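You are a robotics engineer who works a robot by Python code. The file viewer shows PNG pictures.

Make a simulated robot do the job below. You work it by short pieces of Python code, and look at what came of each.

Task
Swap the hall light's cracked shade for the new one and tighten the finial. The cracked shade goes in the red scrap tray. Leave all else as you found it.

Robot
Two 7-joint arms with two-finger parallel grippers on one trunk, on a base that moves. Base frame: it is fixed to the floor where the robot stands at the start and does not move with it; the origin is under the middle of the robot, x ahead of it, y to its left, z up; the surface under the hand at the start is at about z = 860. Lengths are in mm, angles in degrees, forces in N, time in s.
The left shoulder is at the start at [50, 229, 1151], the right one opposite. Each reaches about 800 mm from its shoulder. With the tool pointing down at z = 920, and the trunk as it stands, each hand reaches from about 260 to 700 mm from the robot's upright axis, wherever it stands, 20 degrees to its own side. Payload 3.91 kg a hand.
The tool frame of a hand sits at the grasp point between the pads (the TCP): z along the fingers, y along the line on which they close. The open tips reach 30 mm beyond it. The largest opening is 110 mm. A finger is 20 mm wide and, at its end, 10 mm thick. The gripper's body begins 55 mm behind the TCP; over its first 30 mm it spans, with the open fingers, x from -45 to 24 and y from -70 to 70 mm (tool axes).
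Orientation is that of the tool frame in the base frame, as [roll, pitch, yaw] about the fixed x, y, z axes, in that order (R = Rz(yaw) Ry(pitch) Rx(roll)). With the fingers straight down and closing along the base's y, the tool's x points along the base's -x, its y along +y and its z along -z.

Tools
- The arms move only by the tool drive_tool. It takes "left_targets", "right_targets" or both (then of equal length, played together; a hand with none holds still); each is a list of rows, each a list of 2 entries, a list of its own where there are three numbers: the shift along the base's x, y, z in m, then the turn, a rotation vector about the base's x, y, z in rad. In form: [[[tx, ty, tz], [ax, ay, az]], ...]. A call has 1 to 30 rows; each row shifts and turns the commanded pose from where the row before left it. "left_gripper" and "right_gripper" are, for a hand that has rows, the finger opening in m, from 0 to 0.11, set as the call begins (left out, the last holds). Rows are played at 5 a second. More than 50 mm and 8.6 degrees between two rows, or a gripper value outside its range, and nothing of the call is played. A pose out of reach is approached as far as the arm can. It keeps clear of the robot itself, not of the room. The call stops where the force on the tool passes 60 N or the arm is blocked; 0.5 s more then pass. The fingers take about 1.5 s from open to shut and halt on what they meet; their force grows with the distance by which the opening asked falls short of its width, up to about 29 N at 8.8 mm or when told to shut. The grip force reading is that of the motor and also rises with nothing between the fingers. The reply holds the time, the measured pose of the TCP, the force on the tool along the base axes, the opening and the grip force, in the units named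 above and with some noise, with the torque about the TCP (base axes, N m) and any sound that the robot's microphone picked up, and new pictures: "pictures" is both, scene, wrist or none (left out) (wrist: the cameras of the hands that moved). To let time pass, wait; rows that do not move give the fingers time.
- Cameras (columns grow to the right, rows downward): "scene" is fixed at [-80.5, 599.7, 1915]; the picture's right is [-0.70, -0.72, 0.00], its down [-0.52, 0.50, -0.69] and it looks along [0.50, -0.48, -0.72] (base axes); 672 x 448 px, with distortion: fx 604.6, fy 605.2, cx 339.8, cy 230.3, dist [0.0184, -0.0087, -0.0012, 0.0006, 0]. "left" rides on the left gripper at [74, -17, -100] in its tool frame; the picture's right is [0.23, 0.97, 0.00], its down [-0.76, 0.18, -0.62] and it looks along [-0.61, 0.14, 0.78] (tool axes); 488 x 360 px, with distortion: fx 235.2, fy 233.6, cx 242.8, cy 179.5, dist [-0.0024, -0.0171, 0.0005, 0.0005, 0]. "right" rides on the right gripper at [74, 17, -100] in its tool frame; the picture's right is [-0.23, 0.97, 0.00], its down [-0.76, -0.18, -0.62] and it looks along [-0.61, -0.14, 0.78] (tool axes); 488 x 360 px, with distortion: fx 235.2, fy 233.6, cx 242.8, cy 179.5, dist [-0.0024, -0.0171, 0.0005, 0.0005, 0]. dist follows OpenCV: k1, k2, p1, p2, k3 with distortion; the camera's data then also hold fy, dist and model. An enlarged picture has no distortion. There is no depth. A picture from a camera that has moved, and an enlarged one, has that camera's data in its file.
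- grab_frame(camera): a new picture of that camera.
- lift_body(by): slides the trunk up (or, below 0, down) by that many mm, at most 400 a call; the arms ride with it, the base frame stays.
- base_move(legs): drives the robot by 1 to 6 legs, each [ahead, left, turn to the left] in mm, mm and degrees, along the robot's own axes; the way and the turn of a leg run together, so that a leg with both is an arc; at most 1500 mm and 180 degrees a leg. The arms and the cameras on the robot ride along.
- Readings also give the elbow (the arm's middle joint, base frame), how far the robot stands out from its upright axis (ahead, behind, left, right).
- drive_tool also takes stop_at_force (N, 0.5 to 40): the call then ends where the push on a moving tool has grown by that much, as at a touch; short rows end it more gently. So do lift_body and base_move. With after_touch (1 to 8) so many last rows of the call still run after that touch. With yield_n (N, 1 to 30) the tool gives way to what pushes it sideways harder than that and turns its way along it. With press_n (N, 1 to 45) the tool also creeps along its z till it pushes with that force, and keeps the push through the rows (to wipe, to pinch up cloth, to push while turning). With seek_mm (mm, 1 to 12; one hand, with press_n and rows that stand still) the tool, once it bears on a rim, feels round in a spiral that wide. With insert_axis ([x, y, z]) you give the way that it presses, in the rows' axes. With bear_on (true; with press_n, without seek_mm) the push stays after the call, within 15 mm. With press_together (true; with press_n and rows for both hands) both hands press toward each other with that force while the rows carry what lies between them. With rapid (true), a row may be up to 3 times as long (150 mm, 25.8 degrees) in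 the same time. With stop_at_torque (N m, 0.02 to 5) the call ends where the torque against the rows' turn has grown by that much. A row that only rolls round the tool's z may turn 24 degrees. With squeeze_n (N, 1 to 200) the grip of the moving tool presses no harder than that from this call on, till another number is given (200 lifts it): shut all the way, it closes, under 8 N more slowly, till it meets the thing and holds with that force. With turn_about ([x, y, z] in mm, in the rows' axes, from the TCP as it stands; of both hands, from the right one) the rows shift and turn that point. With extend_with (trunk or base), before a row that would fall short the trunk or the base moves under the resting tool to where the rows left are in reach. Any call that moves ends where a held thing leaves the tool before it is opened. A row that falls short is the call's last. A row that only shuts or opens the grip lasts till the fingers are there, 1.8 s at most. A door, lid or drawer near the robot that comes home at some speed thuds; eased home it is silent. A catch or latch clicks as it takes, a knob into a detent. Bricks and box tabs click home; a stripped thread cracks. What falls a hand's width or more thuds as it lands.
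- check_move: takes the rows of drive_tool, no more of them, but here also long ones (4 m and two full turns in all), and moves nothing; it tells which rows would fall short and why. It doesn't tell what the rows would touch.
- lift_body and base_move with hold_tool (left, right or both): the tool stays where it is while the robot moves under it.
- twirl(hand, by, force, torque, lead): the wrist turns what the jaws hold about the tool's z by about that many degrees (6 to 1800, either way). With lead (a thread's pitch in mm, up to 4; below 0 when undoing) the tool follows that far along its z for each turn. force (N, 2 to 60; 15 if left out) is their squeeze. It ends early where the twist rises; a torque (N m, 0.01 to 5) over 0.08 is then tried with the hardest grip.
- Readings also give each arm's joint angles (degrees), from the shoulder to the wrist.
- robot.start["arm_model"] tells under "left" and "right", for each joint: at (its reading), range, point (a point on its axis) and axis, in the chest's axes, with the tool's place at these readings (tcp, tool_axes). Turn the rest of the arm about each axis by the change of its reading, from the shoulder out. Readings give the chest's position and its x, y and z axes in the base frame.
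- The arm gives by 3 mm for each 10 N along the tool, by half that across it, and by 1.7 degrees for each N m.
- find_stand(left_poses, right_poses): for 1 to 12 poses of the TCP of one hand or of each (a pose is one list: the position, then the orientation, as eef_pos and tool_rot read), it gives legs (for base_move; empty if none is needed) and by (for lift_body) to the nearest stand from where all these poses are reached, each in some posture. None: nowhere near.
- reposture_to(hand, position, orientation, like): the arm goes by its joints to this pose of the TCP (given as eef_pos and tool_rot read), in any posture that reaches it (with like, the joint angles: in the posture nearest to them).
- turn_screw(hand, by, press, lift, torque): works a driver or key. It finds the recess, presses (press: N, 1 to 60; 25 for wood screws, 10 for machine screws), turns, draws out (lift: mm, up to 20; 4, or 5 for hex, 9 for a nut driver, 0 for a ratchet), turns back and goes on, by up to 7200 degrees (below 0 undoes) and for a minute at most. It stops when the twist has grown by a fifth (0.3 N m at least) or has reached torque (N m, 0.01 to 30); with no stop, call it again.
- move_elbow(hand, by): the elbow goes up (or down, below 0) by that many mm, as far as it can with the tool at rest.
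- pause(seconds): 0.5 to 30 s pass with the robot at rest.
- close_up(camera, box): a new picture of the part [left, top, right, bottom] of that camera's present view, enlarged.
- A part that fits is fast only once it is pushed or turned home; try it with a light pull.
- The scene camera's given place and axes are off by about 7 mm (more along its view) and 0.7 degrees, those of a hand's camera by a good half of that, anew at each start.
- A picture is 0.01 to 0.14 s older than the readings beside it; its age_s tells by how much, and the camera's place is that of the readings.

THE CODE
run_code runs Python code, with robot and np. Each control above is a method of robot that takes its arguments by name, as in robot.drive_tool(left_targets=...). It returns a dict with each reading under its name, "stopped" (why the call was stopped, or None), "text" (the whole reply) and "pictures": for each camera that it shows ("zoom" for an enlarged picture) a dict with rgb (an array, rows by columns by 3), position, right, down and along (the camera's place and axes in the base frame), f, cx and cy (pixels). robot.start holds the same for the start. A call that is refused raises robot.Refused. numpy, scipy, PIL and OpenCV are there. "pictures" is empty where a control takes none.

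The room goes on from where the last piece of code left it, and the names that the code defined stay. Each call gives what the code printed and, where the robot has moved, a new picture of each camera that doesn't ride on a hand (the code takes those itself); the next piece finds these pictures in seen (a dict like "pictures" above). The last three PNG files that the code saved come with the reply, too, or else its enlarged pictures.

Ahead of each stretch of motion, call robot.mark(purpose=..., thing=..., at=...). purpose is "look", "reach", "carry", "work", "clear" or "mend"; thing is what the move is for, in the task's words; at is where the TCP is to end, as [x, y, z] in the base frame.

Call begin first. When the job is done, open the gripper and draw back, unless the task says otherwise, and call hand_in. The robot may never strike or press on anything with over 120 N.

Request:
begin()

```text
The code runs in /workdir/runs/start0.
clock: 0.0
left_eef_pos: [406.5, 96.3, 1173.5]
left_tool_rot: [179.9, 0.1, -179.8]
left_contact_force: [1.5, 0.7, -0.3]
left_moment: [-0.01, -0.04, 0.01]
left_grip_width: 110.0
left_finger_force: 0.0
left_joint angles: [130.2, 28.8, -102.1, 96.9, -54.6, 94.3, -114.3]
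left_elbow: [264.4, 360.0, 1331.7]
right_eef_pos: [354.5, -221.0, 1122.6]
right_tool_rot: [-180.0, 0.1, -180.0]
right_contact_force: [-0.1, 0.2, -0.1]
right_moment: [0.02, 0.0, 0.02]
right_grip_width: 109.9
right_finger_force: 0.0
right_joint angles: [95.5, 53.8, -63.1, 119.2, -70.5, 115.2, -109.4]
right_elbow: [244.0, -469.4, 1179.3]
trunk travel left (down, up): [-371.0, 132.0]
robot x, y, heading: [-2.6, -0.5, 0.1]
stands out: [451.0, 295.0, 426.0, 537.0]
chest position: [-1.3, 0.0, 1150.7]
chest axes: [[1.0, 0.0, 0.0], [0.0, 1.0, 0.0], [0.0, 0.0, 1.0]]
at 0 s; pictures: scene
```

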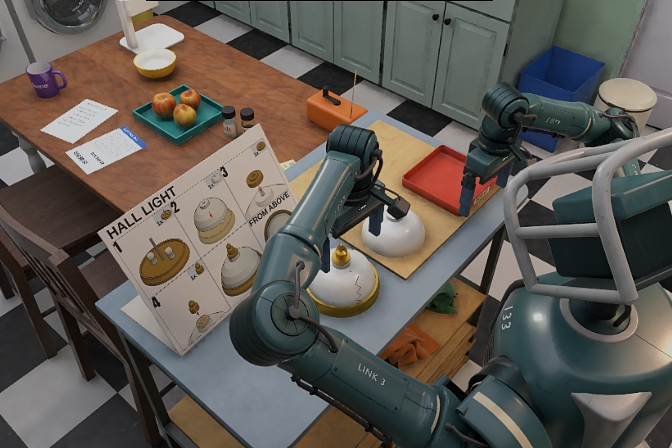

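```python
from PIL import Image
import numpy as np
def save(p,name):
    Image.fromarray(np.array(p['rgb']).astype(np.uint8)).save(name)
r=robot.close_up(camera='scene',box=[90,115,330,365]); save(r['pictures']['zoom'],'a.png')
r=robot.close_up(camera='scene',box=[280,180,460,330]); save(r['pictures']['zoom'],'b.png')
r=robot.grab_frame(camera='left'); save(r['pictures']['left'],'c.png'); L0=r['pictures']['left']
print({k:v for k,v in L0.items() if k!='rgb'})
print(robot.start['arm_model'])
print(r['text'])
```

```text
{'position': array([ 331.3,   79.5, 1273.8]), 'right': array([-0.2287,  0.9734, -0.0013]), 'down': array([0.7609, 0.1797, 0.6236]), 'along': array([ 0.6072,  0.1415, -0.7818]), 'f': 235.2, 'cx': 242.8, 'cy': 179.5, 'fy': 233.6, 'dist': array([-0.0024, -0.0171,  0.0005,  0.0005,  0.    ]), 'model': 'radial', 'age_s': 0.131}
{'left': {'at': [130.2, 28.84, -102.12, 96.89, -54.57, 94.26, -114.3], 'range': [[-66.0, 170.0], [-23.0, 147.0], [-147.0, 147.0], [2.0, 144.0], [-164.0, 164.0], [-115.0, 115.0], [-172.0, 172.0]], 'point': [[50.0, 164.6, 0.0], [50.0, 229.0, 0.0], [112.2, 273.9, 52.6], [267.3, 361.4, 178.1], [321.3, 281.8, 196.9], [405.4, 96.5, 212.3], [405.4, 96.5, 157.3]], 'axis': [[0.0, -1.0, 0.0], [-0.6454, 0.0, 0.7638], [-0.669, -0.4824, -0.5654], [0.5537, 0.1839, -0.8122], [-0.4119, 0.9081, -0.0752], [0.9107, 0.4132, 0.0007], [-0.001, 0.0005, 1.0]], 'slides': [False, False, False, False, False, False, False], 'tcp': [405.6, 96.4, 22.3], 'tool_axes': [[-1.0, -0.0018, -0.001], [-0.0018, 1.0, -0.0005], [0.001, -0.0005, -1.0]]}, 'right': {'at': [95.46, 53.84, -63.08, 119.23, -70.49, 115.16, -109.43], 'range': [[-66.0, 170.0], [-23.0, 147.0], [-147.0, 147.0], [2.0, 144.0], [-164.0, 164.0], [-115.0, 115.0], [-172.0, 172.0]], 'point': [[50.0, -164.6, 0.0],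 [50.0, -229.0, 0.0], [104.6, -304.1, 5.2], [245.6, -468.8, 27.8], [291.3, -395.8, 74.7], [352.7, -221.7, 161.5], [352.7, -221.7, 106.5]], 'axis': [[0.0, -1.0, 0.0], [0.0951, 0.0, -0.9955], [0.5874, -0.8073, 0.0561], [-0.4486, -0.2671, 0.8529], [0.301, 0.8534, 0.4256], [-0.943, 0.3327, -0.0002], [0.0004, 0.0003, -1.0]], 'slides': [False, False, False, False, False, False, False], 'tcp': [352.8, -221.6, -28.5], 'tool_axes': [[-1.0, 0.0001, -0.0004], [0.0001, 1.0, 0.0003], [0.0004, 0.0003, -1.0]]}}
taken
at 0 s; pictures: a.png, b.png, c.png
```

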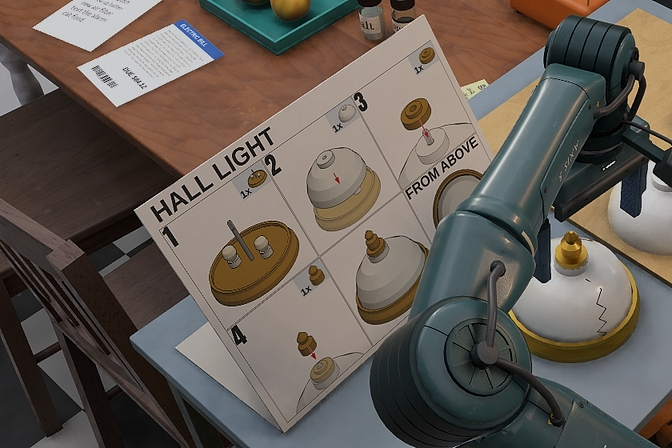

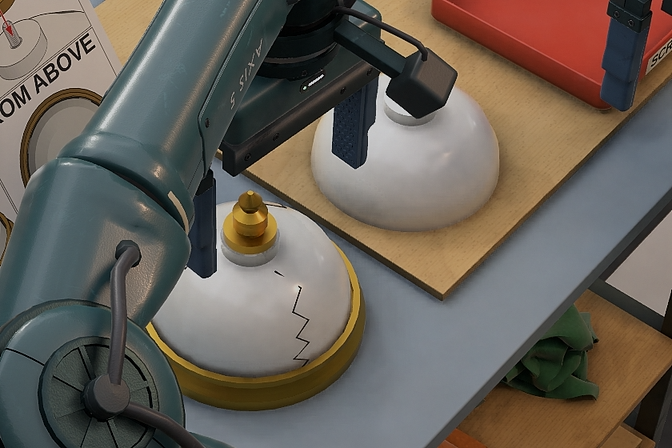

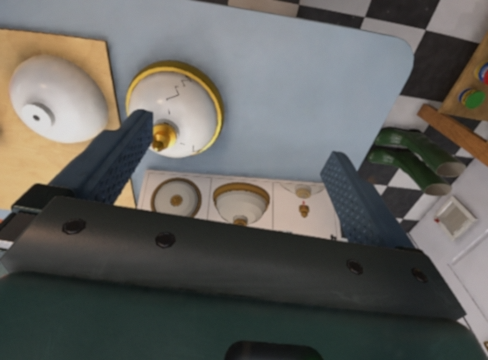

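```python
r=robot.grab_frame(camera='right'); R0=r['pictures']['right']
Image.fromarray(R0['rgb']).resize((976,720),Image.BICUBIC).save('a.png')
print({k:v for k,v in R0.items() if k!='rgb'})
r=robot.close_up(camera='scene',box=[180,125,300,235]); save(r['pictures']['zoom'],'b.png')
r=robot.close_up(camera='scene',box=[130,230,270,360]); save(r['pictures']['zoom'],'c.png')
print({k:v for k,v in r['pictures']['zoom'].items() if k!='rgb'})
```

```text
{'position': array([ 278.7, -205.2, 1222.9]), 'right': array([0.2281, 0.9736, 0.0012]), 'down': array([ 0.7612, -0.1792,  0.6233]), 'along': array([ 0.6071, -0.1413, -0.782 ]), 'f': 235.2, 'cx': 242.8, 'cy': 179.5, 'fy': 233.6, 'dist': array([-0.0024, -0.0171,  0.0005,  0.0005,  0.    ]), 'model': 'radial', 'age_s': 0.109}
{'position': array([ -80.5,  599.7, 1915. ]), 'right': array([-0.6956, -0.7184,  0.    ]), 'down': array([-0.5174,  0.501 , -0.6938]), 'along': array([ 0.4984, -0.4826, -0.7202]), 'f': 2085.5, 'cx': 817.6, 'cy': 1.0, 'age_s': 0.13}
at 0 s; pictures: a.png, b.png, c.png
```

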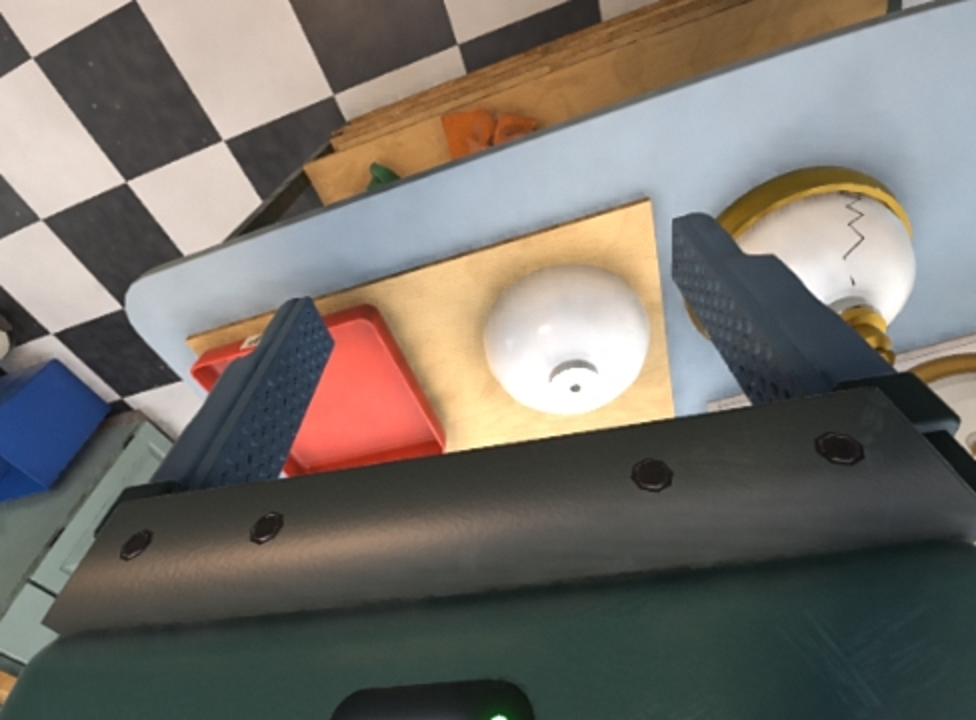

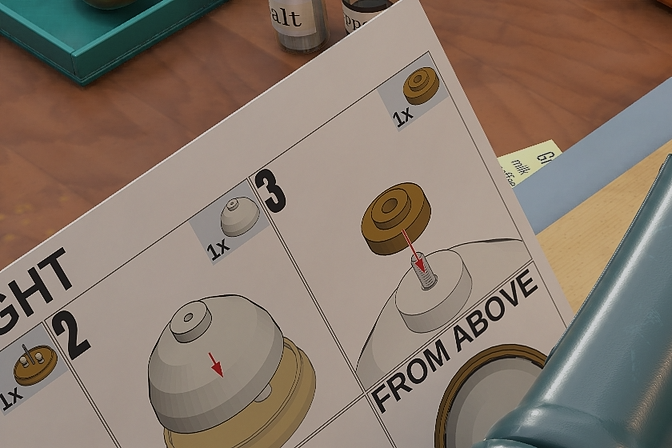

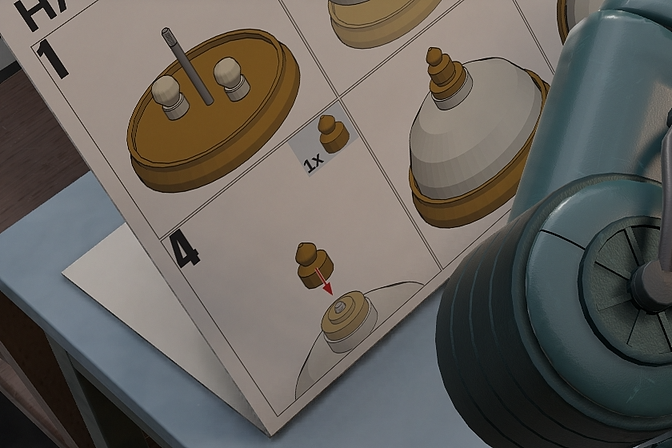

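```python
def zoom(cam,box,name):
    r=robot.close_up(camera=cam,box=box); p=r['pictures']['zoom']; save(p,name); 
    print(name,p['rgb'].shape,{k:v for k,v in p.items() if k!='rgb'}); return p
zs=zoom('scene',[315,235,369,280],'a.png')
zl=zoom('left',[115,50,245,170],'b.png')
zr=zoom('right',[330,70,480,200],'c.png')
```

```text
a.png (448, 672, 3) {'position': array([ -80.5,  599.7, 1915. ]), 'right': array([-0.6956, -0.7184,  0.    ]), 'down': array([-0.5174,  0.501 , -0.6938]), 'along': array([ 0.4984, -0.4826, -0.7202]), 'f': 6014.3, 'cx': 314.0, 'cy': -46.4, 'age_s': 0.13}
b.png (360, 488, 3) {'position': array([ 331.3,   79.5, 1273.8]), 'right': array([-0.2287,  0.9734, -0.0013]), 'down': array([0.7609, 0.1797, 0.6236]), 'along': array([ 0.6072,  0.1415, -0.7818]), 'f': 692.9, 'cx': 430.8, 'cy': 387.7, 'age_s': 0.131}
c.png (360, 488, 3) {'position': array([ 278.7, -205.2, 1222.9]), 'right': array([0.2281, 0.9736, 0.0012]), 'down': array([ 0.7612, -0.1792,  0.6233]), 'along': array([ 0.6071, -0.1413, -0.782 ]), 'f': 626.1, 'cx': -198.3, 'cy': 303.8, 'age_s': 0.109}
at 0 s; pictures: a.png, b.png, c.png
```

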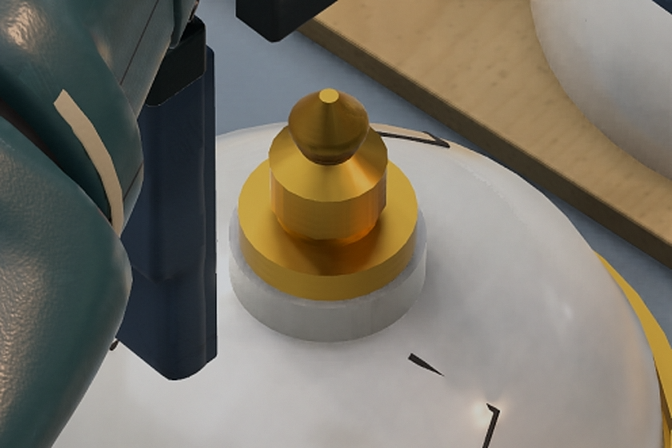

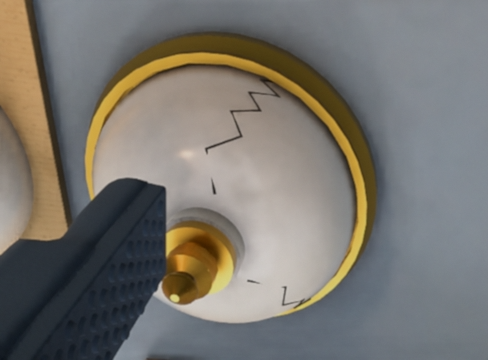

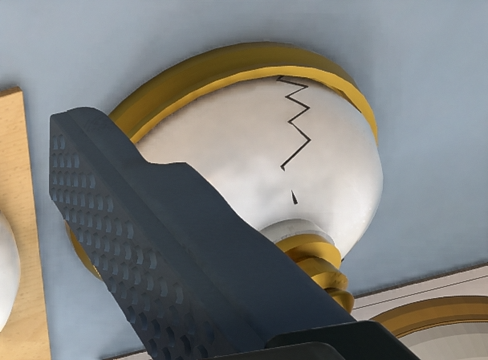

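```python
import cv2
def ray(p,u,v):
    fy=p.get('fy',p['f'])
    if 'dist' in p and p['dist'] is not None:
        K=np.array([[p['f'],0,p['cx']],[0,fy,p['cy']],[0,0,1]])
        x,y=cv2.undistortPoints(np.array([[[u,v]]],float),K,np.array(p['dist'],float))[0,0]
    else: x,y=(u-p['cx'])/p['f'],(v-p['cy'])/fy
    d=np.array(p['along'])+x*np.array(p['right'])+y*np.array(p['down'])
    return np.array(p['position'],float),d/np.linalg.norm(d)
def tri(*obs):
    A=np.zeros((3,3));b=np.zeros(3);rs=[ray(*o) for o in obs]
    for o,d in rs:
        M=np.eye(3)-np.outer(d,d);A+=M;b+=M@o
    X=np.linalg.solve(A,b)
    return X.round(1),[round(float(np.linalg.norm(np.cross(X-o,d))),1) for o,d in rs]
def onz(p,u,v,z):
    o,d=ray(p,u,v);return (o+d*(z-o[2])/d[2]).round(1)
def proj(p,X):
    X=np.atleast_2d(X)-np.array(p['position']);z=X@np.array(p['along']);x=X@np.array(p['right'])/z;y=X@np.array(p['down'])/z
    if 'dist' in p:
        k1,k2,p1,p2,k3=p['dist'];r2=x*x+y*y;s=1+k1*r2+k2*r2*r2
        x,y=x*s+2*p1*x*y+p2*(r2+2*x*x),y*s+p1*(r2+2*y*y)+2*p2*x*y
    return np.stack([p['cx']+p['f']*x,p['cy']+p.get('fy',p['f'])*y],1)
print('tip',tri((zs,329,96),(zl,175,298)))
print('crack top',tri((zs,488,405),(zl,206,153),(zr,283,170)))
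print('crack dash',tri((zs,411,357),(zl,214,193),(zr,295,204)))
zs2=zoom('scene',[355,185,435,265],'a.png')
zl2=zoom('left',[0,40,130,160],'b.png')
zr2=zoom('right',[230,120,340,220],'c.png')
```

```text
tip (array([539.1,  -4.9, 972.3]), [0.3, 0.3])
crack top (array([479.3,   1.6, 928.4]), [3.4, 3.9, 1.5])
crack dash (array([496.9,   7.7, 934.7]), [3.2, 3.9, 1.3])
a.png (448, 672, 3) {'position': array([ -80.5,  599.7, 1915. ]), 'right': array([-0.6956, -0.7184,  0.    ]), 'down': array([-0.5174,  0.501 , -0.6938]), 'along': array([ 0.4984, -0.4826, -0.7202]), 'f': 3391.9, 'cx': 26.4, 'cy': 253.5, 'age_s': 0.13}
b.png (360, 488, 3) {'position': array([ 331.3,   79.5, 1273.8]), 'right': array([-0.2287,  0.9734, -0.0013]), 'down': array([0.7609, 0.1797, 0.6236]), 'along': array([ 0.6072,  0.1415, -0.7818]), 'f': 660.6, 'cx': 750.7, 'cy': 414.8, 'age_s': 0.131}
c.png (360, 488, 3) {'position': array([ 278.7, -205.2, 1222.9]), 'right': array([0.2281, 0.9736, 0.0012]), 'down': array([ 0.7612, -0.1792,  0.6233]), 'along': array([ 0.6071, -0.1413, -0.782 ]), 'f': 838.5, 'cx': 93.2, 'cy': 214.0, 'age_s': 0.109}
at 0 s; pictures: a.png, b.png, c.png
```

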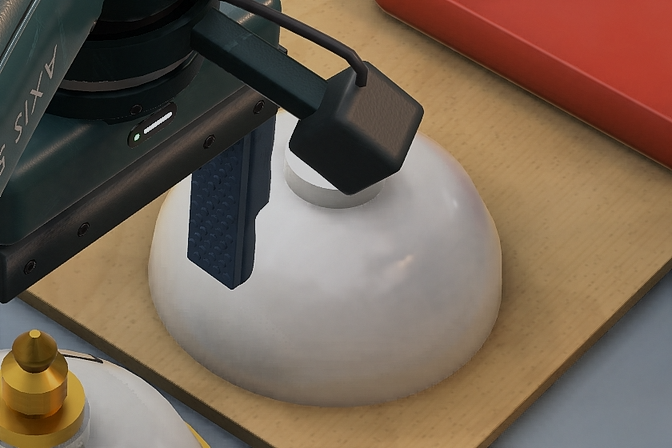

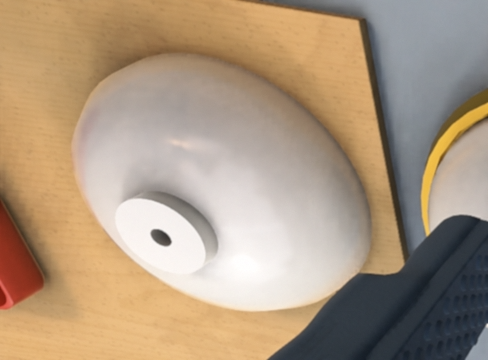

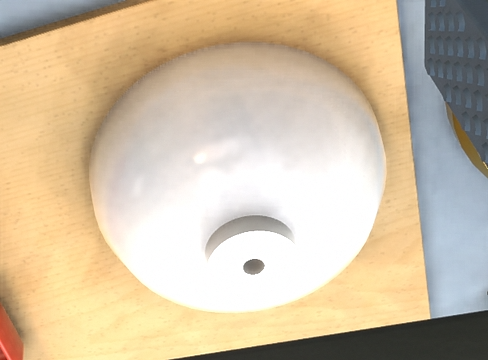

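```python
S0=robot.grab_frame(camera='scene')['pictures']['scene']
print('new hole',tri((zl2,161,237.5),(zr2,253.5,266.5)))
zs3=robot.close_up(camera='scene',box=[280,180,460,330])['pictures']['zoom']
print('board corner top',tri((zl2,361,19),(zr,23,91)), tri((zl2,361,19),(zr,23,91),(zs3,443,293)))
for n,(u,v) in dict(l=(115,215),r=(206,255),t=(137,196),b=(183,274)).items(): print(n,onz(zl2,u,v,940))
print(onz(zr2,206,258,940),onz(zr2,295,243,940))
zs4=zoom('scene',[390,130,520,230],'a.png')
zr4=zoom('right',[80,130,240,250],'b.png')
zs5=zoom('scene',[290,225,410,325],'c.png')
```

```text
new hole (array([ 544.1, -192.5,  941.1]), [0.3, 0.3])
board corner top (array([ 432.2, -110.8,  867.3]), [0.1, 0.1]) (array([ 434.6, -109.8,  863.9]), [3.0, 0.8, 3.4])
l [ 537.  -213.1  940. ]
r [ 550.5 -173.   940. ]
t [ 523.2 -198.6  940. ]
b [ 565.7 -188.4  940. ]
[ 534.6 -212.7  940. ] [ 534.9 -172.9  940. ]
a.png (448, 672, 3) {'position': array([ -80.5,  599.7, 1915. ]), 'right': array([-0.6956, -0.7184,  0.    ]), 'down': array([-0.5174,  0.501 , -0.6938]), 'along': array([ 0.4984, -0.4826, -0.7202]), 'f': 2714.1, 'cx': -180.2, 'cy': 449.0, 'age_s': 0.13}
b.png (360, 488, 3) {'position': array([ 278.7, -205.2, 1222.9]), 'right': array([0.2281, 0.9736, 0.0012]), 'down': array([ 0.7612, -0.1792,  0.6233]), 'along': array([ 0.6071, -0.1413, -0.782 ]), 'f': 694.4, 'cx': 490.3, 'cy': 148.4, 'age_s': 0.109}
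c.png (448, 672, 3) {'position': array([ -80.5,  599.7, 1915. ]), 'right': array([-0.6956, -0.7184,  0.    ]), 'down': array([-0.5174,  0.501 , -0.6938]), 'along': array([ 0.4984, -0.4826, -0.7202]), 'f': 2709.6, 'cx': 290.1, 'cy': 23.7, 'age_s': 0.13}
at 0 s; pictures: a.png, b.png, c.png
```

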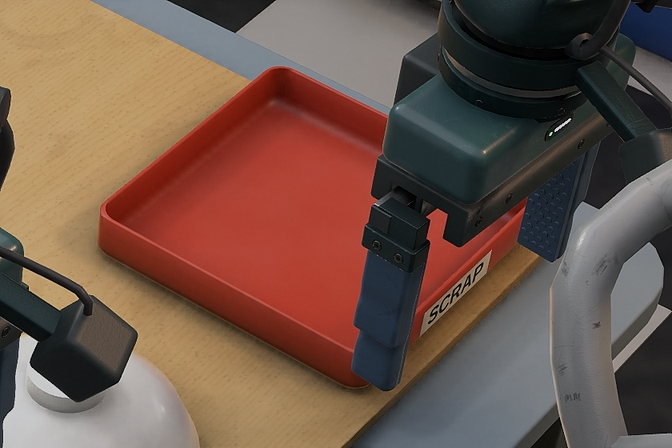

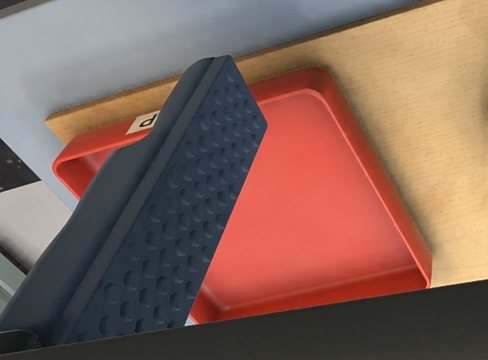

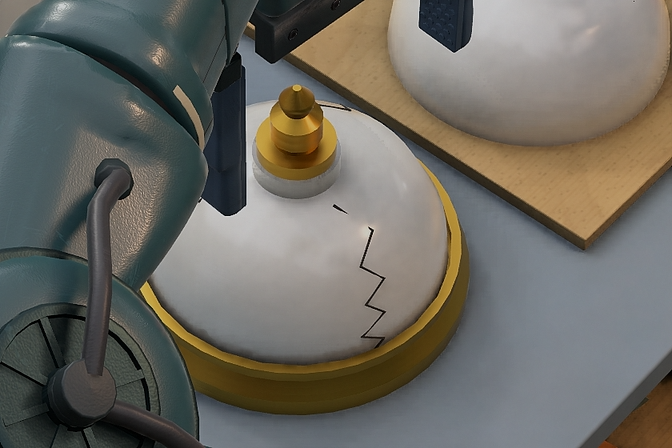

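```python
print('crack top',tri((zl,206,153),(zr,283,170)))
print('crack dash',tri((zl,214,193),(zr,295,204)))
def z_(cam,box): return robot.close_up(camera=cam,box=box)['pictures']['zoom']
fl1=z_('left',[70,100,190,190]); fl2=z_('left',[300,140,420,230])
fr1=z_('right',[80,140,200,230]); fr2=z_('right',[310,95,430,185])
from scipy.spatial.transform import Rotation as Ro
def Rt(rpy): return Ro.from_euler('xyz',rpy,degrees=True).as_matrix()
st=robot.start
def draw(p,pts,s=2,col=(255,0,0),lines=None):
    im=cv2.resize(np.array(p['rgb']).astype(np.uint8),None,fx=s,fy=s,interpolation=cv2.INTER_CUBIC)
    if pts is not None:
        for u,v in proj(p,pts): cv2.circle(im,(int(round(((u+.5)*s-.5)*16)),int(round(((v+.5)*s-.5)*16))),24,col,-1,cv2.LINE_AA,4)
    return im
def fingerpts(rd,h):
    w=rd[h+'_grip_width']/2
    P=np.array([[x,y,z] for x in(-10,0,10) for y in(-w,w) for z in (30,20,10,0,-10,-20)],float)
    return np.array(rd[h+'_eef_pos'])+P@Rt(rd[h+'_tool_rot']).T
def br(im,g=0.6): return (255*(im/255.)**g).astype(np.uint8)
Image.fromarray(br(np.hstack([draw(fl1,fingerpts(st,'left')),draw(fl2,fingerpts(st,'left'))]))).save('a.png')
Image.fromarray(br(np.hstack([draw(fr1,fingerpts(st,'right')),draw(fr2,fingerpts(st,'right'))]))).save('b.png')
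print(st.keys())
```

```text
crack top (array([ 4.757e+02, -9.000e-01,  9.335e+02]), [0.8, 0.8])
crack dash (array([493.1,   5.1, 940. ]), [0.4, 0.4])
dict_keys(['stopped', 'text', 'clock', 'left_eef_pos', 'left_tool_rot', 'left_contact_force', 'left_moment', 'left_grip_width', 'left_finger_force', 'left_joint angles', 'left_elbow', 'right_eef_pos', 'right_tool_rot', 'right_contact_force', 'right_moment', 'right_grip_width', 'right_finger_force', 'right_joint angles', 'right_elbow', 'trunk travel left (down, up)', 'robot x, y, heading', 'stands out', 'chest position', 'chest axes', 'pictures', 'arm_model'])
at 0 s; pictures: a.png, b.png
```

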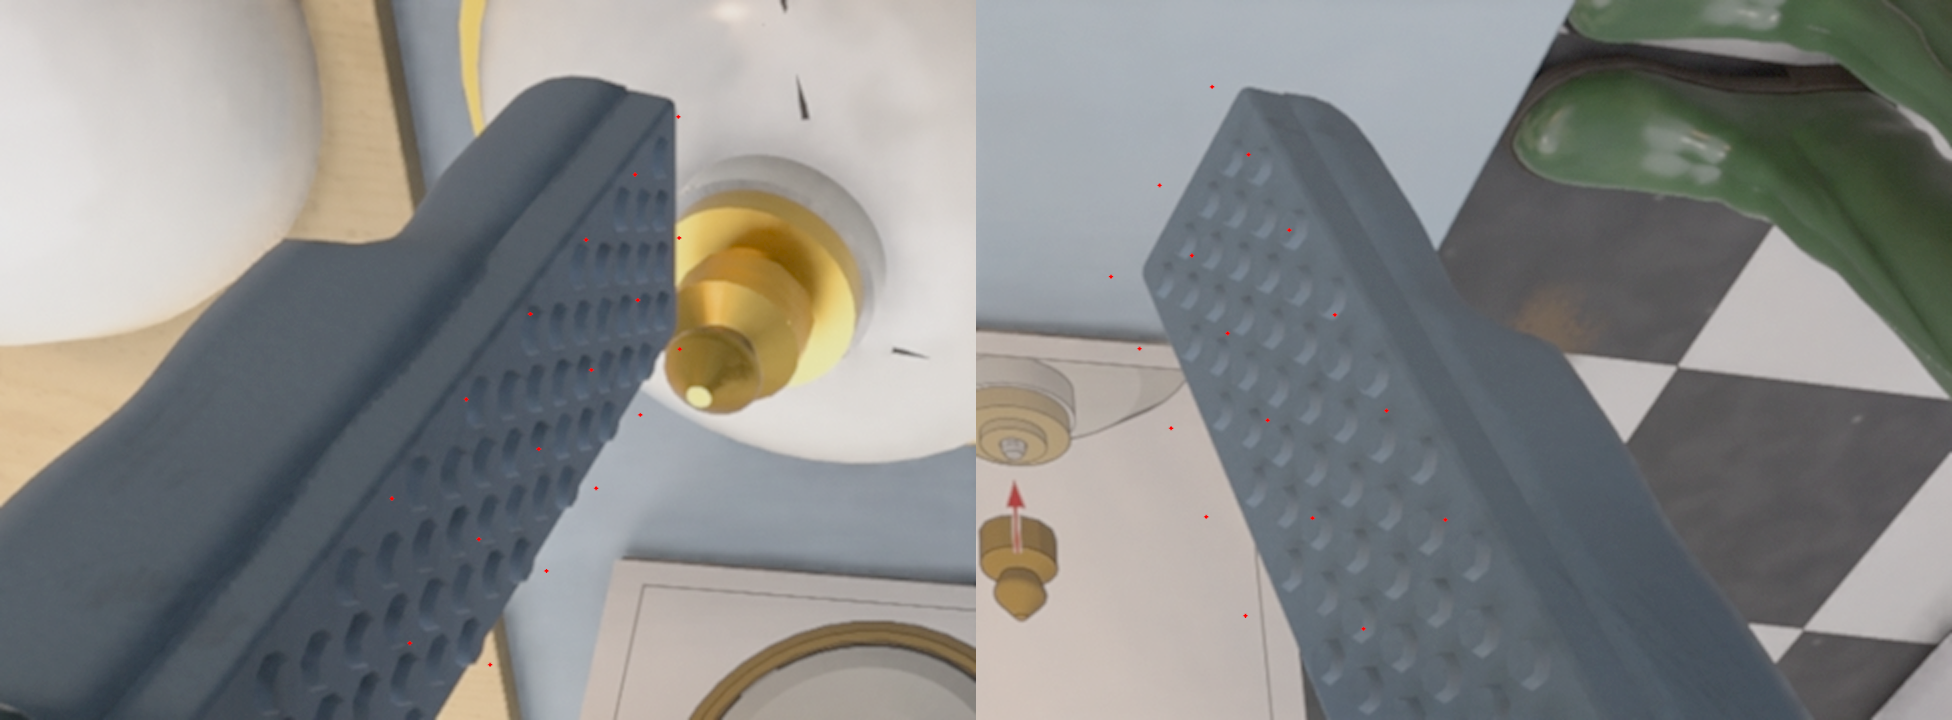

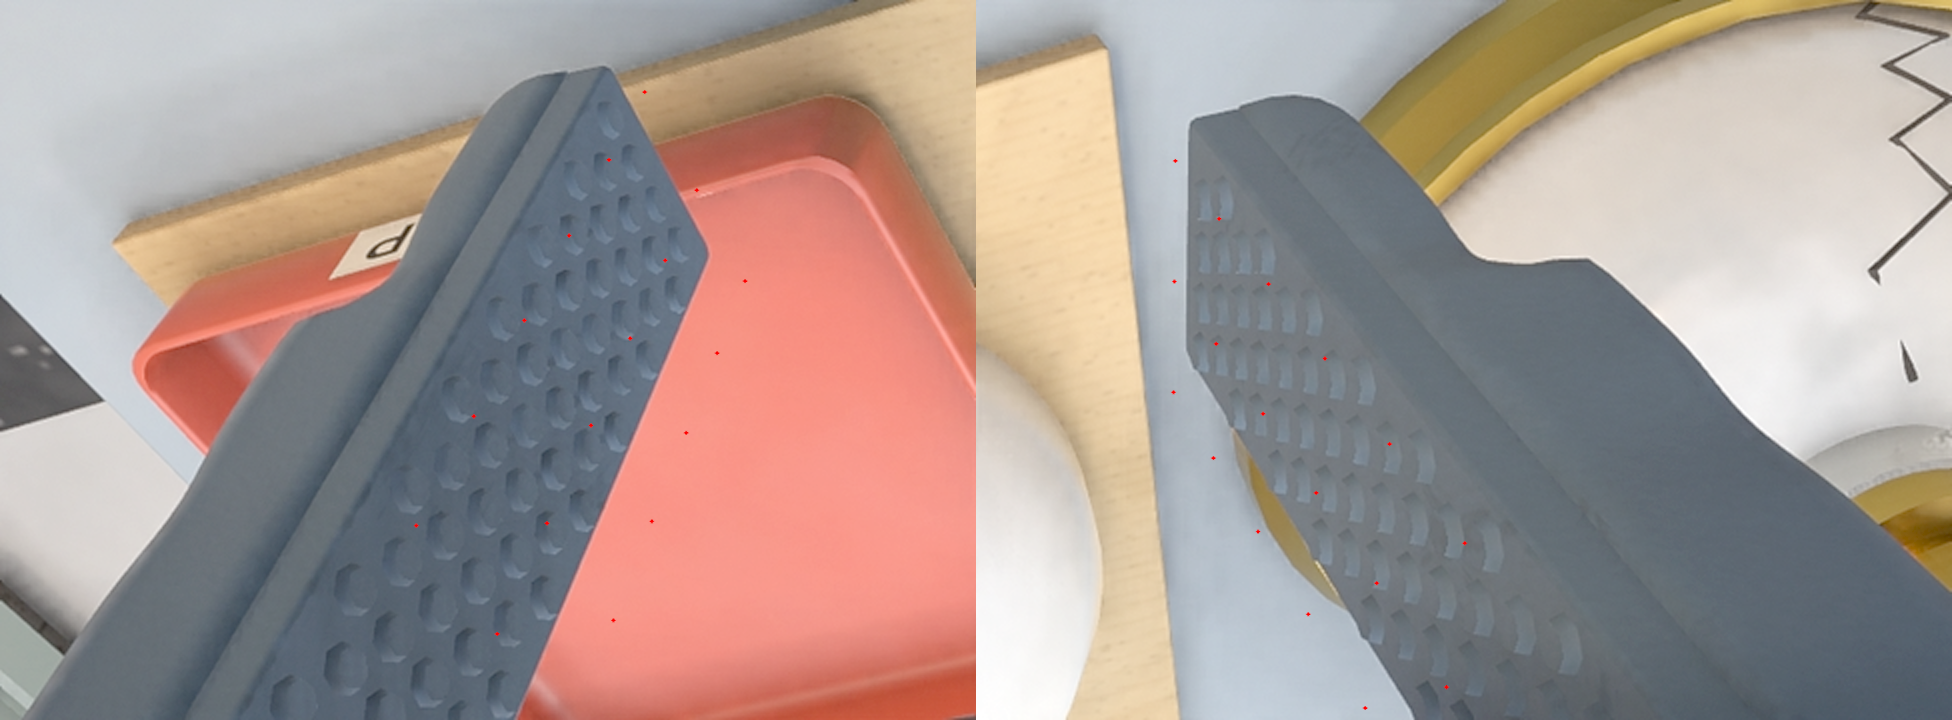

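```python
from scipy.optimize import least_squares
def corr(p,c):
    q=dict(p);R=np.stack([p['right'],p['down'],p['along']],1)
    q['position']=np.array(p['position'])+R@c[:3];R2=R@Ro.from_rotvec(np.radians(c[3:])).as_matrix()
    q['right'],q['down'],q['along']=R2.T;return q
def h2(u,v,s=2): return ((u+.5)/s-.5,(v+.5)/s-.5)
CAM={'left':(np.array([74,-17,-100.]),),'right':(np.array([74,17,-100.]),)}
# known points (cam,pic,uv,base point)
known=[]
def tp(rd,h,P): return np.array(rd[h+'_eef_pos'])+Rt(rd[h+'_tool_rot'])@np.array(P,float)
for h,p,uv,P in [('left',fl1,(674,101),(10,-55,30)),('left',fl1,(676,332),(-10,-55,30)),('left',fl2,(269,86),(10,55,30)),('left',fl2,(165,271),(-10,55,30)),
  ('right',fr1,(609,64),(10,-55,30)),('right',fr1,(710,254),(-10,-55,30)),('right',fr2,(214,120),(10,55,30)),('right',fr2,(210,352),(-10,55,30))]:
    known.append((h,p,h2(*uv),tp(st,h,P)))
obs={'tip':[('scene',zs,(329,96)),('left',fl1,h2(699,397))],
 'crk':[('scene',zs,(488,405)),('left',zl,(206,153)),('right',fr2,h2(1878-976,281))],
 'dash':[('scene',zs,(411,357)),('left',fl1,h2(805,119)),('right',fr2,h2(1913-976,380))],
 'hole':[('left',zl2,(161,237.5)),('right',zr2,(253.5,266.5))],
 'bc':[('left',zl2,(361,19)),('right',fr2,h2(1107-976,49)),('scene',zs5,(585,239))]}
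def BA(verbose=True):
    names=list(obs);cams=['left','right','scene']
    x0=np.concatenate([np.zeros(18)]+[tri(*[(p,*uv) for c,p,uv in obs[n]])[0] for n in names])
    sig=np.array([3,3,3,.35,.35,.35]*2+[6,6,10,.6,.6,.6])
    def f(x):
        C={c:x[6*i:6*i+6] for i,c in enumerate(cams)};res=list(x[:18]/sig)
        def e(c,p,uv,X):
            q=corr(p,C[c]);d=np.linalg.norm(X-q['position'])
            return (proj(q,X)[0]-uv)/p['f']*d/(0.25+0.0006*d if c!='scene' else 0.5)
        for c,p,uv,X in known: res+=list(e(c,p,uv,X))
        for i,n in enumerate(names):
            for c,p,uv in obs[n]: res+=list(e(c,p,uv,x[18+3*i:21+3*i]))
        return np.array(res)
    s=least_squares(f,x0);sd=np.sqrt(np.diag(np.linalg.inv(s.jac.T@s.jac)))
    C={c:s.x[6*i:6*i+6] for i,c in enumerate(cams)};P={n:s.x[18+3*i:21+3*i] for i,n in enumerate(names)}
    if verbose:
        for c in C: print(c,C[c].round(2))
        for i,n in enumerate(names): print(n,P[n].round(1),sd[18+3*i:21+3*i].round(1))
        print('res',s.fun[18:].round(1))
    return C,P
np.set_printoptions(suppress=True,linewidth=150)
C,P=BA()
for h in('left','right'):
    p=L0 if h=='left' else R0
    print(Rt(st[h+'_tool_rot']).T@(p['position']-np.array(st[h+'_eef_pos'])))
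```

```text
left [-1.35 -0.26  3.91 -0.15  0.06 -0.24]
right [ 1.13  1.58  4.96 -0.11 -0.03  0.05]
scene [ 3.59 -1.68  9.41  0.11  0.1   0.54]
tip [524.7   1.8 995.3] [2.6 1.3 3.4]
crk [479.9  -1.2 931.6] [1.5 0.9 2.3]
dash [497.3   4.8 937.7] [1.6 0.9 2.3]
hole [ 548.6 -192.8  939.1] [2.2 1.2 2.7]
bc [ 436.7 -111.7  865.2] [1.6 1.  2.9]
res [ 0.3 -1.1  0.1  1.   0.1 -1.1 -0.7  1.3 -0.3 -0.7  1.2  1.  -0.5 -1.5 -0.2  1.3  0.   0.  -0.   0.   0.6 -0.1  0.8 -0.2 -0.1  0.5  0.  -0.3  0.3
 -0.2 -0.1  0.1  0.1 -0.3 -0.   0.4 -0.9  0.7  0.1 -1.  -0.6  0.3]
[  75.08301374  -16.36209006 -100.45990771]
[  75.62482811   15.8        -100.43214312]
at 0 s; pictures: none, as the robot has not moved
```

```python
def camtool(h):
    a=np.radians(13.15)*(-1 if h=='left' else 1);s,c=0.6235,0.7818
    Rz=Ro.from_euler('z',a).as_matrix()
    R=Rz@np.array([[0,1,0],[-c,0,-s],[-s,0,c]]).T
    return Rz@np.array([76,0,-100.]),R
def toolpose(h,p):
    t,R=camtool(h);Rc=np.stack([p['right'],p['down'],p['along']],1);RT=Rc@R.T
    return np.array(p['position'])-RT@t,RT
for h,p in(('left',L0),('left',fl2),('right',R0),('right',fr2)):
    t,R=toolpose(h,p);print(h,t.round(1),Ro.from_matrix(R).as_euler('xyz',degrees=True).round(2))
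known=[]
for h,p,uv,Pp in [('left',fl1,(674,101),(10,-55,30)),('left',fl1,(676,332),(-10,-55,30)),('left',fl2,(269,86),(10,55,30)),('left',fl2,(165,271),(-10,55,30)),
  ('right',fr1,(609,64),(10,-55,30)),('right',fr1,(710,254),(-10,-55,30)),('right',fr2,(214,120),(10,55,30)),('right',fr2,(210,352),(-10,55,30))]:
    t,R=toolpose(h,p);known.append((h,p,h2(*uv),t+R@np.array(Pp,float)))
C,P=BA()
def circ(c,r,z,n=48):
    a=np.linspace(0,2*np.pi,n,endpoint=False);return np.stack([c[0]+r*np.cos(a),c[1]+r*np.sin(a),np.full(n,z)],1)
c=P['tip'][:2];zt=P['tip'][2]
M=np.vstack([circ(c,12.7,zt-19.6,16),circ(c,19.3,zt-36,24),circ(c,21.5,zt-55,24),circ(c,85,882),circ(c,85,860)])
Image.fromarray(np.hstack([draw(corr(zl,C['left']),M),draw(corr(zr,C['right']),M)])).save('a.png')
Image.fromarray(draw(corr(zs5,C['scene']),M)).save('b.png')
q=corr(zs4,C['scene']);qr=corr(zr4,C['right'])
for z in(890,895,900):
  print('tray',z,onz(q,96,210,z),onz(q,279,62,z),onz(qr,50,163,z),onz(qr,320,87,z),onz(qr,432,290,z))
q=corr(S0,C['scene'])
print('card bottom',onz(q,182,356,860), onz(corr(L0,C['left']),147,170,860),onz(corr(L0,C['left']),323,183,860))
for z in(1050,1100,1150): print('card top',onz(q,97,231,z),onz(q,259,123,z))
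```

```text
left [ 405.3   96.7 1173.8] [-179.92    0.02 -179.93]
left [ 405.3   96.7 1173.8] [-179.92    0.02 -179.93]
right [ 352.7 -222.4 1122.9] [179.93   0.   179.96]
right [ 352.7 -222.4 1122.9] [179.93   0.   179.96]
left [-0.75 -0.92  3.06 -0.13  0.04 -0.21]
right [-0.58  0.65  3.86 -0.09 -0.05  0.09]
scene [ 2.93 -1.87  5.88  0.07  0.15  0.57]
tip [524.2   1.7 994.4] [2.6 1.3 3.4]
crk [479.3  -1.4 930.1] [1.5 0.9 2.3]
dash [496.8   4.6 936.4] [1.6 0.9 2.3]
hole [ 548.4 -194.1  937.4] [2.2 1.2 2.7]
bc [ 435.9 -112.4  863.3] [1.6 1.  2.9]
res [ 0.4 -1.2  0.   1.1  0.2 -1.  -0.7  1.2 -0.3 -0.8  1.1  0.9 -0.4 -1.4 -0.2  1.3 -0.  -0.1  0.  -0.   0.6 -0.1  0.7 -0.2 -0.1  0.5 -0.1 -0.3  0.2
 -0.2 -0.   0.   0.1 -0.3 -0.   0.4 -0.8  0.7  0.1 -0.9 -0.5  0.4]
tray 890 [ 651.5 -340.5  890. ] [ 663.5 -521.5  890. ] [ 486.8 -534.3  890. ] [ 472.7 -350.6  890. ] [ 657.1 -338.3  890. ]
tray 895 [ 648. -336.  895.] [ 659.9 -516.1  895. ] [ 483.7 -529.4  895. ] [ 469.8 -348.4  895. ] [ 651.4 -336.3  895. ]
tray 900 [ 644.4 -331.4  900. ] [ 656.3 -510.6  900. ] [ 480.6 -524.4  900. ] [ 466.9 -346.2  900. ] [ 645.7 -334.3  900. ]
card bottom [622.1 357.1 860. ] [675.9 -54.6 860. ] [620.5 332.8 860. ]
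card top [ 854.8  355.  1050. ] [ 907.  -100.5 1050. ]
card top [ 800.7  368.9 1100. ] [ 849.8  -60.2 1100. ]
card top [ 746.5  382.7 1150. ] [ 792.6  -20.  1150. ]
at 0 s; pictures: a.png, b.png
```

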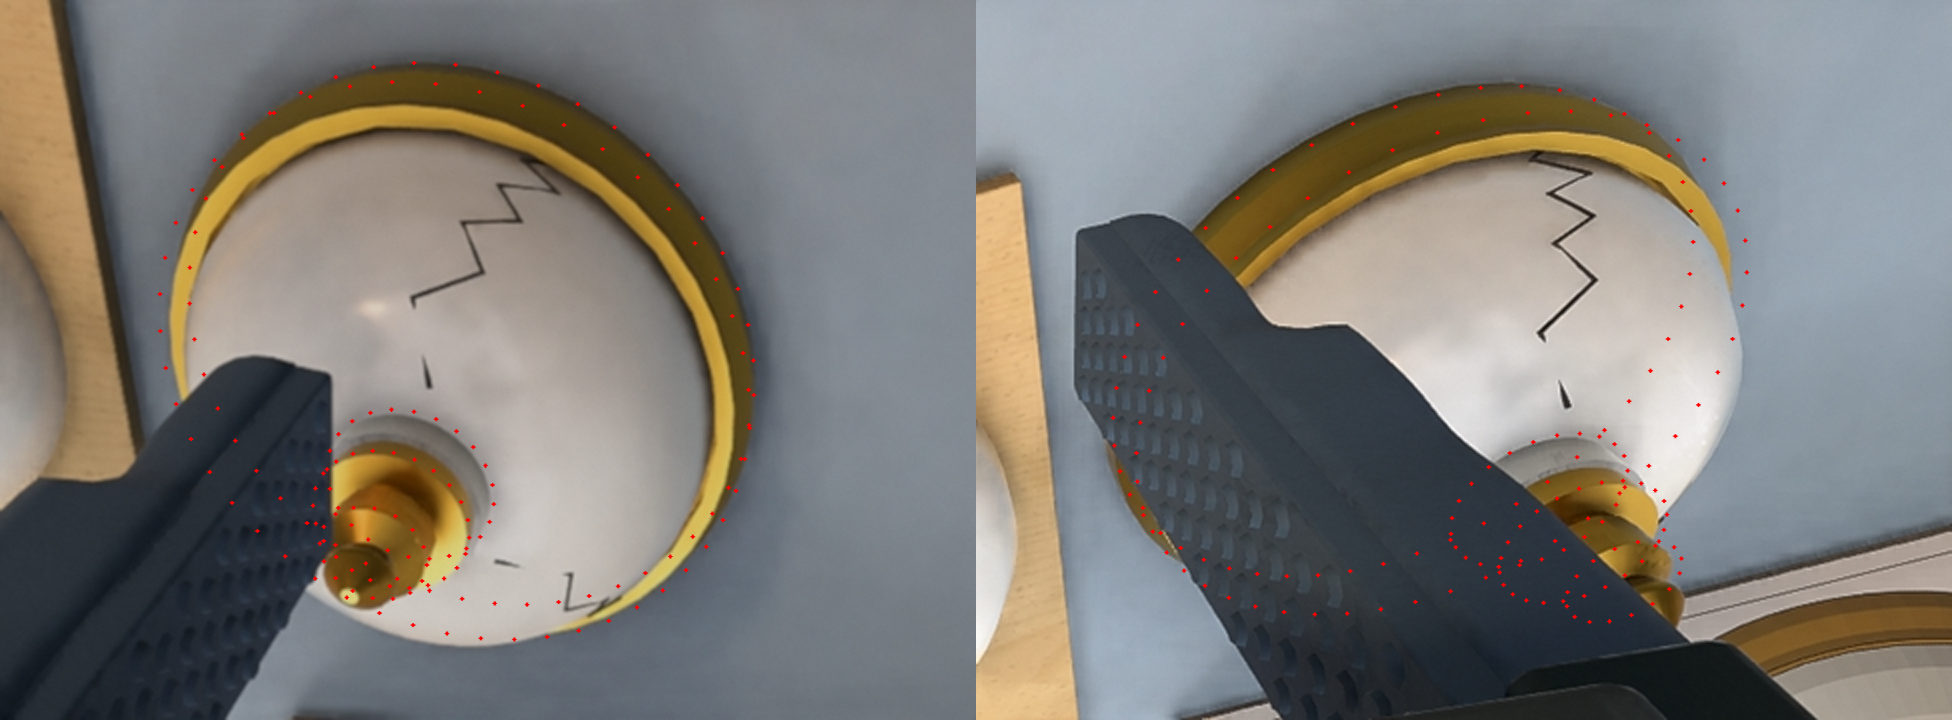

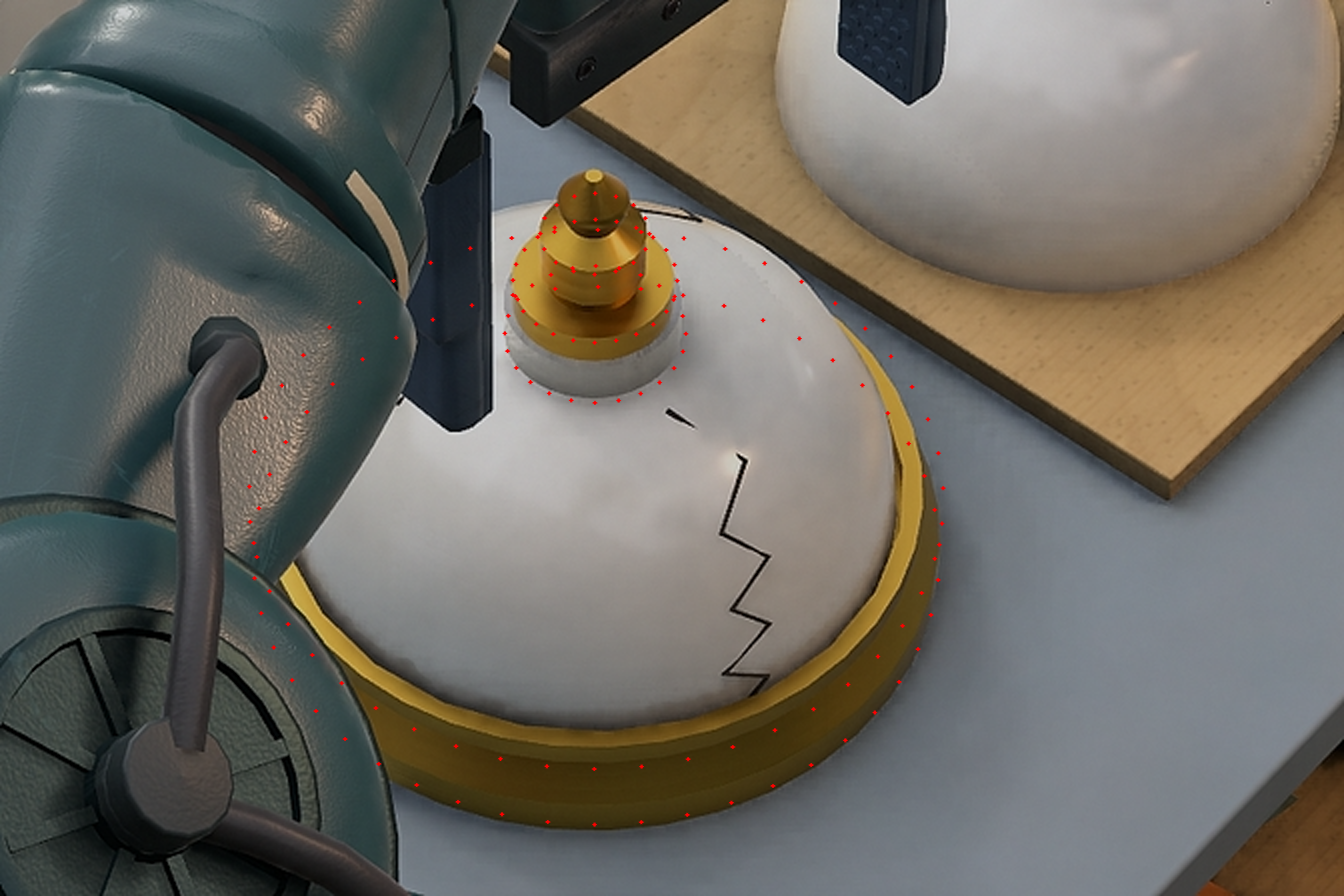

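```python
D=[180,0,180]
print(robot.find_stand(left_poses=[[524,2,992]+D,[524,2,1060]+D],right_poses=[[524,2,970]+D,[524,2,1090]+D,[564,-431,958]+D,[564,-431,1020]+D,[548,-194,958]+D])['text'])
def rel(a,pts):
    out=[];a=np.array(a,float)
    for p in pts: out.append([list((np.array(p)-a)/1000),[0,0,0]]);a=np.array(p,float)
    return out
print(robot.check_move(left_targets=rel([405.3,96.7,1173.8],[[524,2,1050],[524,2,992],[524,2,1040],[470,230,1060]]))['text'])
print(robot.check_move(right_targets=rel([352.7,-222.4,1122.9],[[524,2,1030],[524,2,982],[524,2,1010],[400,-80,892],[524,2,970],[524,2,1085],[548,-200,1085],[564,-431,1020],[564,-431,958],[548,-194,958]]))['text'])
q=corr(R0,C['right'])
print('table edge',onz(q,100,124,860),onz(q,250,73,860),onz(q,440,8,860))
```

```text
legs: [[75.0, -75.0, 0.0], [0.0, 0.0, 15.0]]
by: 0.0
every row is in reach
every row is in reach
table edge [ 392.1 -474.7  860. ] [ 371.9 -216.6  860. ] [347.4  34.3 860. ]
at 0 s; pictures: scene
```

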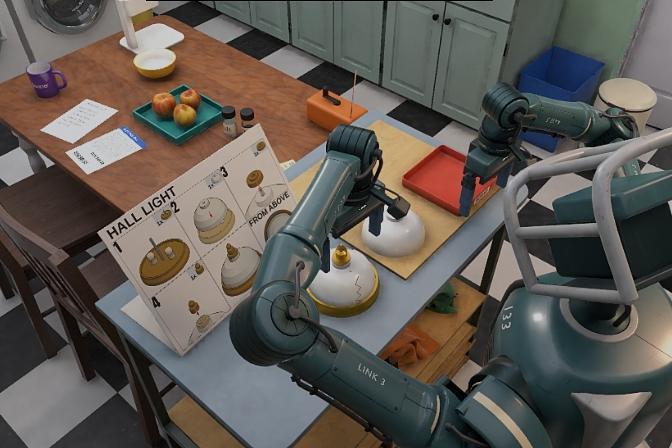

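```python
from scipy.interpolate import PchipInterpolator
cmd={'left':np.array([405.3,96.7,1173.8]),'right':np.array([352.7,-222.4,1122.9])}
def rows_for(h,pts,step=30,turn=0,n=None,ease=True):
    W=np.array([cmd[h]]+[np.array(p,float) for p in pts]);d=np.r_[0,np.cumsum(np.linalg.norm(np.diff(W,axis=0),axis=1)+1e-6)]
    f=PchipInterpolator(d,W,axis=0)
    if n is None: n=max(2,int(np.ceil(d[-1]/step*(1.35 if ease else 1))),int(np.ceil(abs(turn)/8*1.35)))
    t=np.linspace(0,1,n+1)
    if ease: t=0.35*t+0.65*(3*t*t-2*t**3)
    X=f(t*d[-1])
    return [[list(map(float,(X[i+1]-X[i])/1000)),[0,0,float(np.radians(turn)*(t[i+1]-t[i]))]] for i in range(n)]
def show(r,h):
    print(h,'t',r['clock'],'stop',r['stopped'],'pos',r[h+'_eef_pos'],'rot',r[h+'_tool_rot'],'F',r[h+'_contact_force'],'M',r[h+'_moment'],'w',r[h+'_grip_width'],'gf',r[h+'_finger_force'],'q',r[h+'_joint angles'],'cmd',cmd[h].round(1))
Z=[[0,0,0],[0,0,0]]
def go(h,pts,grip=None,step=30,turn=0,n=None,hold=0,**kw):
    rows=rows_for(h,pts,step,turn,n)+[Z]*hold;a={h+'_targets':rows}
    if grip is not None: a[h+'_gripper']=grip/1000
    r=robot.drive_tool(**a,**kw)
    cmd[h]=np.array(pts[-1],float) if not r['stopped'] else np.array(r[h+'_eef_pos'],float)
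    show(r,h)
    if r['stopped']: print(r['text'])
    return r
def grip(h,w,n=1,**kw):
    r=robot.drive_tool(**{h+'_targets':[Z]*n,h+'_gripper':w/1000},**kw);show(r,h);return r
def zoomat(cam,X,half=45):
    p=robot.grab_frame(camera=cam)['pictures'][cam];u,v=proj(corr(p,C[cam]),np.array(X,float))[0]
    H,W=p['rgb'].shape[:2];hv=half*H/W
    return z_(cam,[int(max(0,u-half)),int(max(0,v-hv)),int(min(W,u+half)),int(min(H,v+hv))]),p
robot.mark(purpose='reach',thing='finial',at=[524,2,992])
r=go('left',[[515,9,1085],[524,2,1040]],grip=50)
l1,L1=zoomat('left',[524,2,985],75)
print(toolpose('left',l1)[0])
Image.fromarray(draw(l1,None,3)).save('a.png');Image.fromarray(draw(L1,None)).save('b.png')
```

```text
left t 2.5 stop None pos [522.6, 1.9, 1040.7] rot [179.9, 0.0, -179.8] F [0.0, 0.2, 0.1] M [0.03, 0.0, 0.01] w 50.5 gf 0.0 q [110.1, 5.7, -108.3, 66.7, -65.1, 83.9, -123.5] cmd [ 524.    2. 1040.]
[ 525.37221412    2.75086248 1038.20583808]
at 2 s; pictures: scene, a.png, b.png
```

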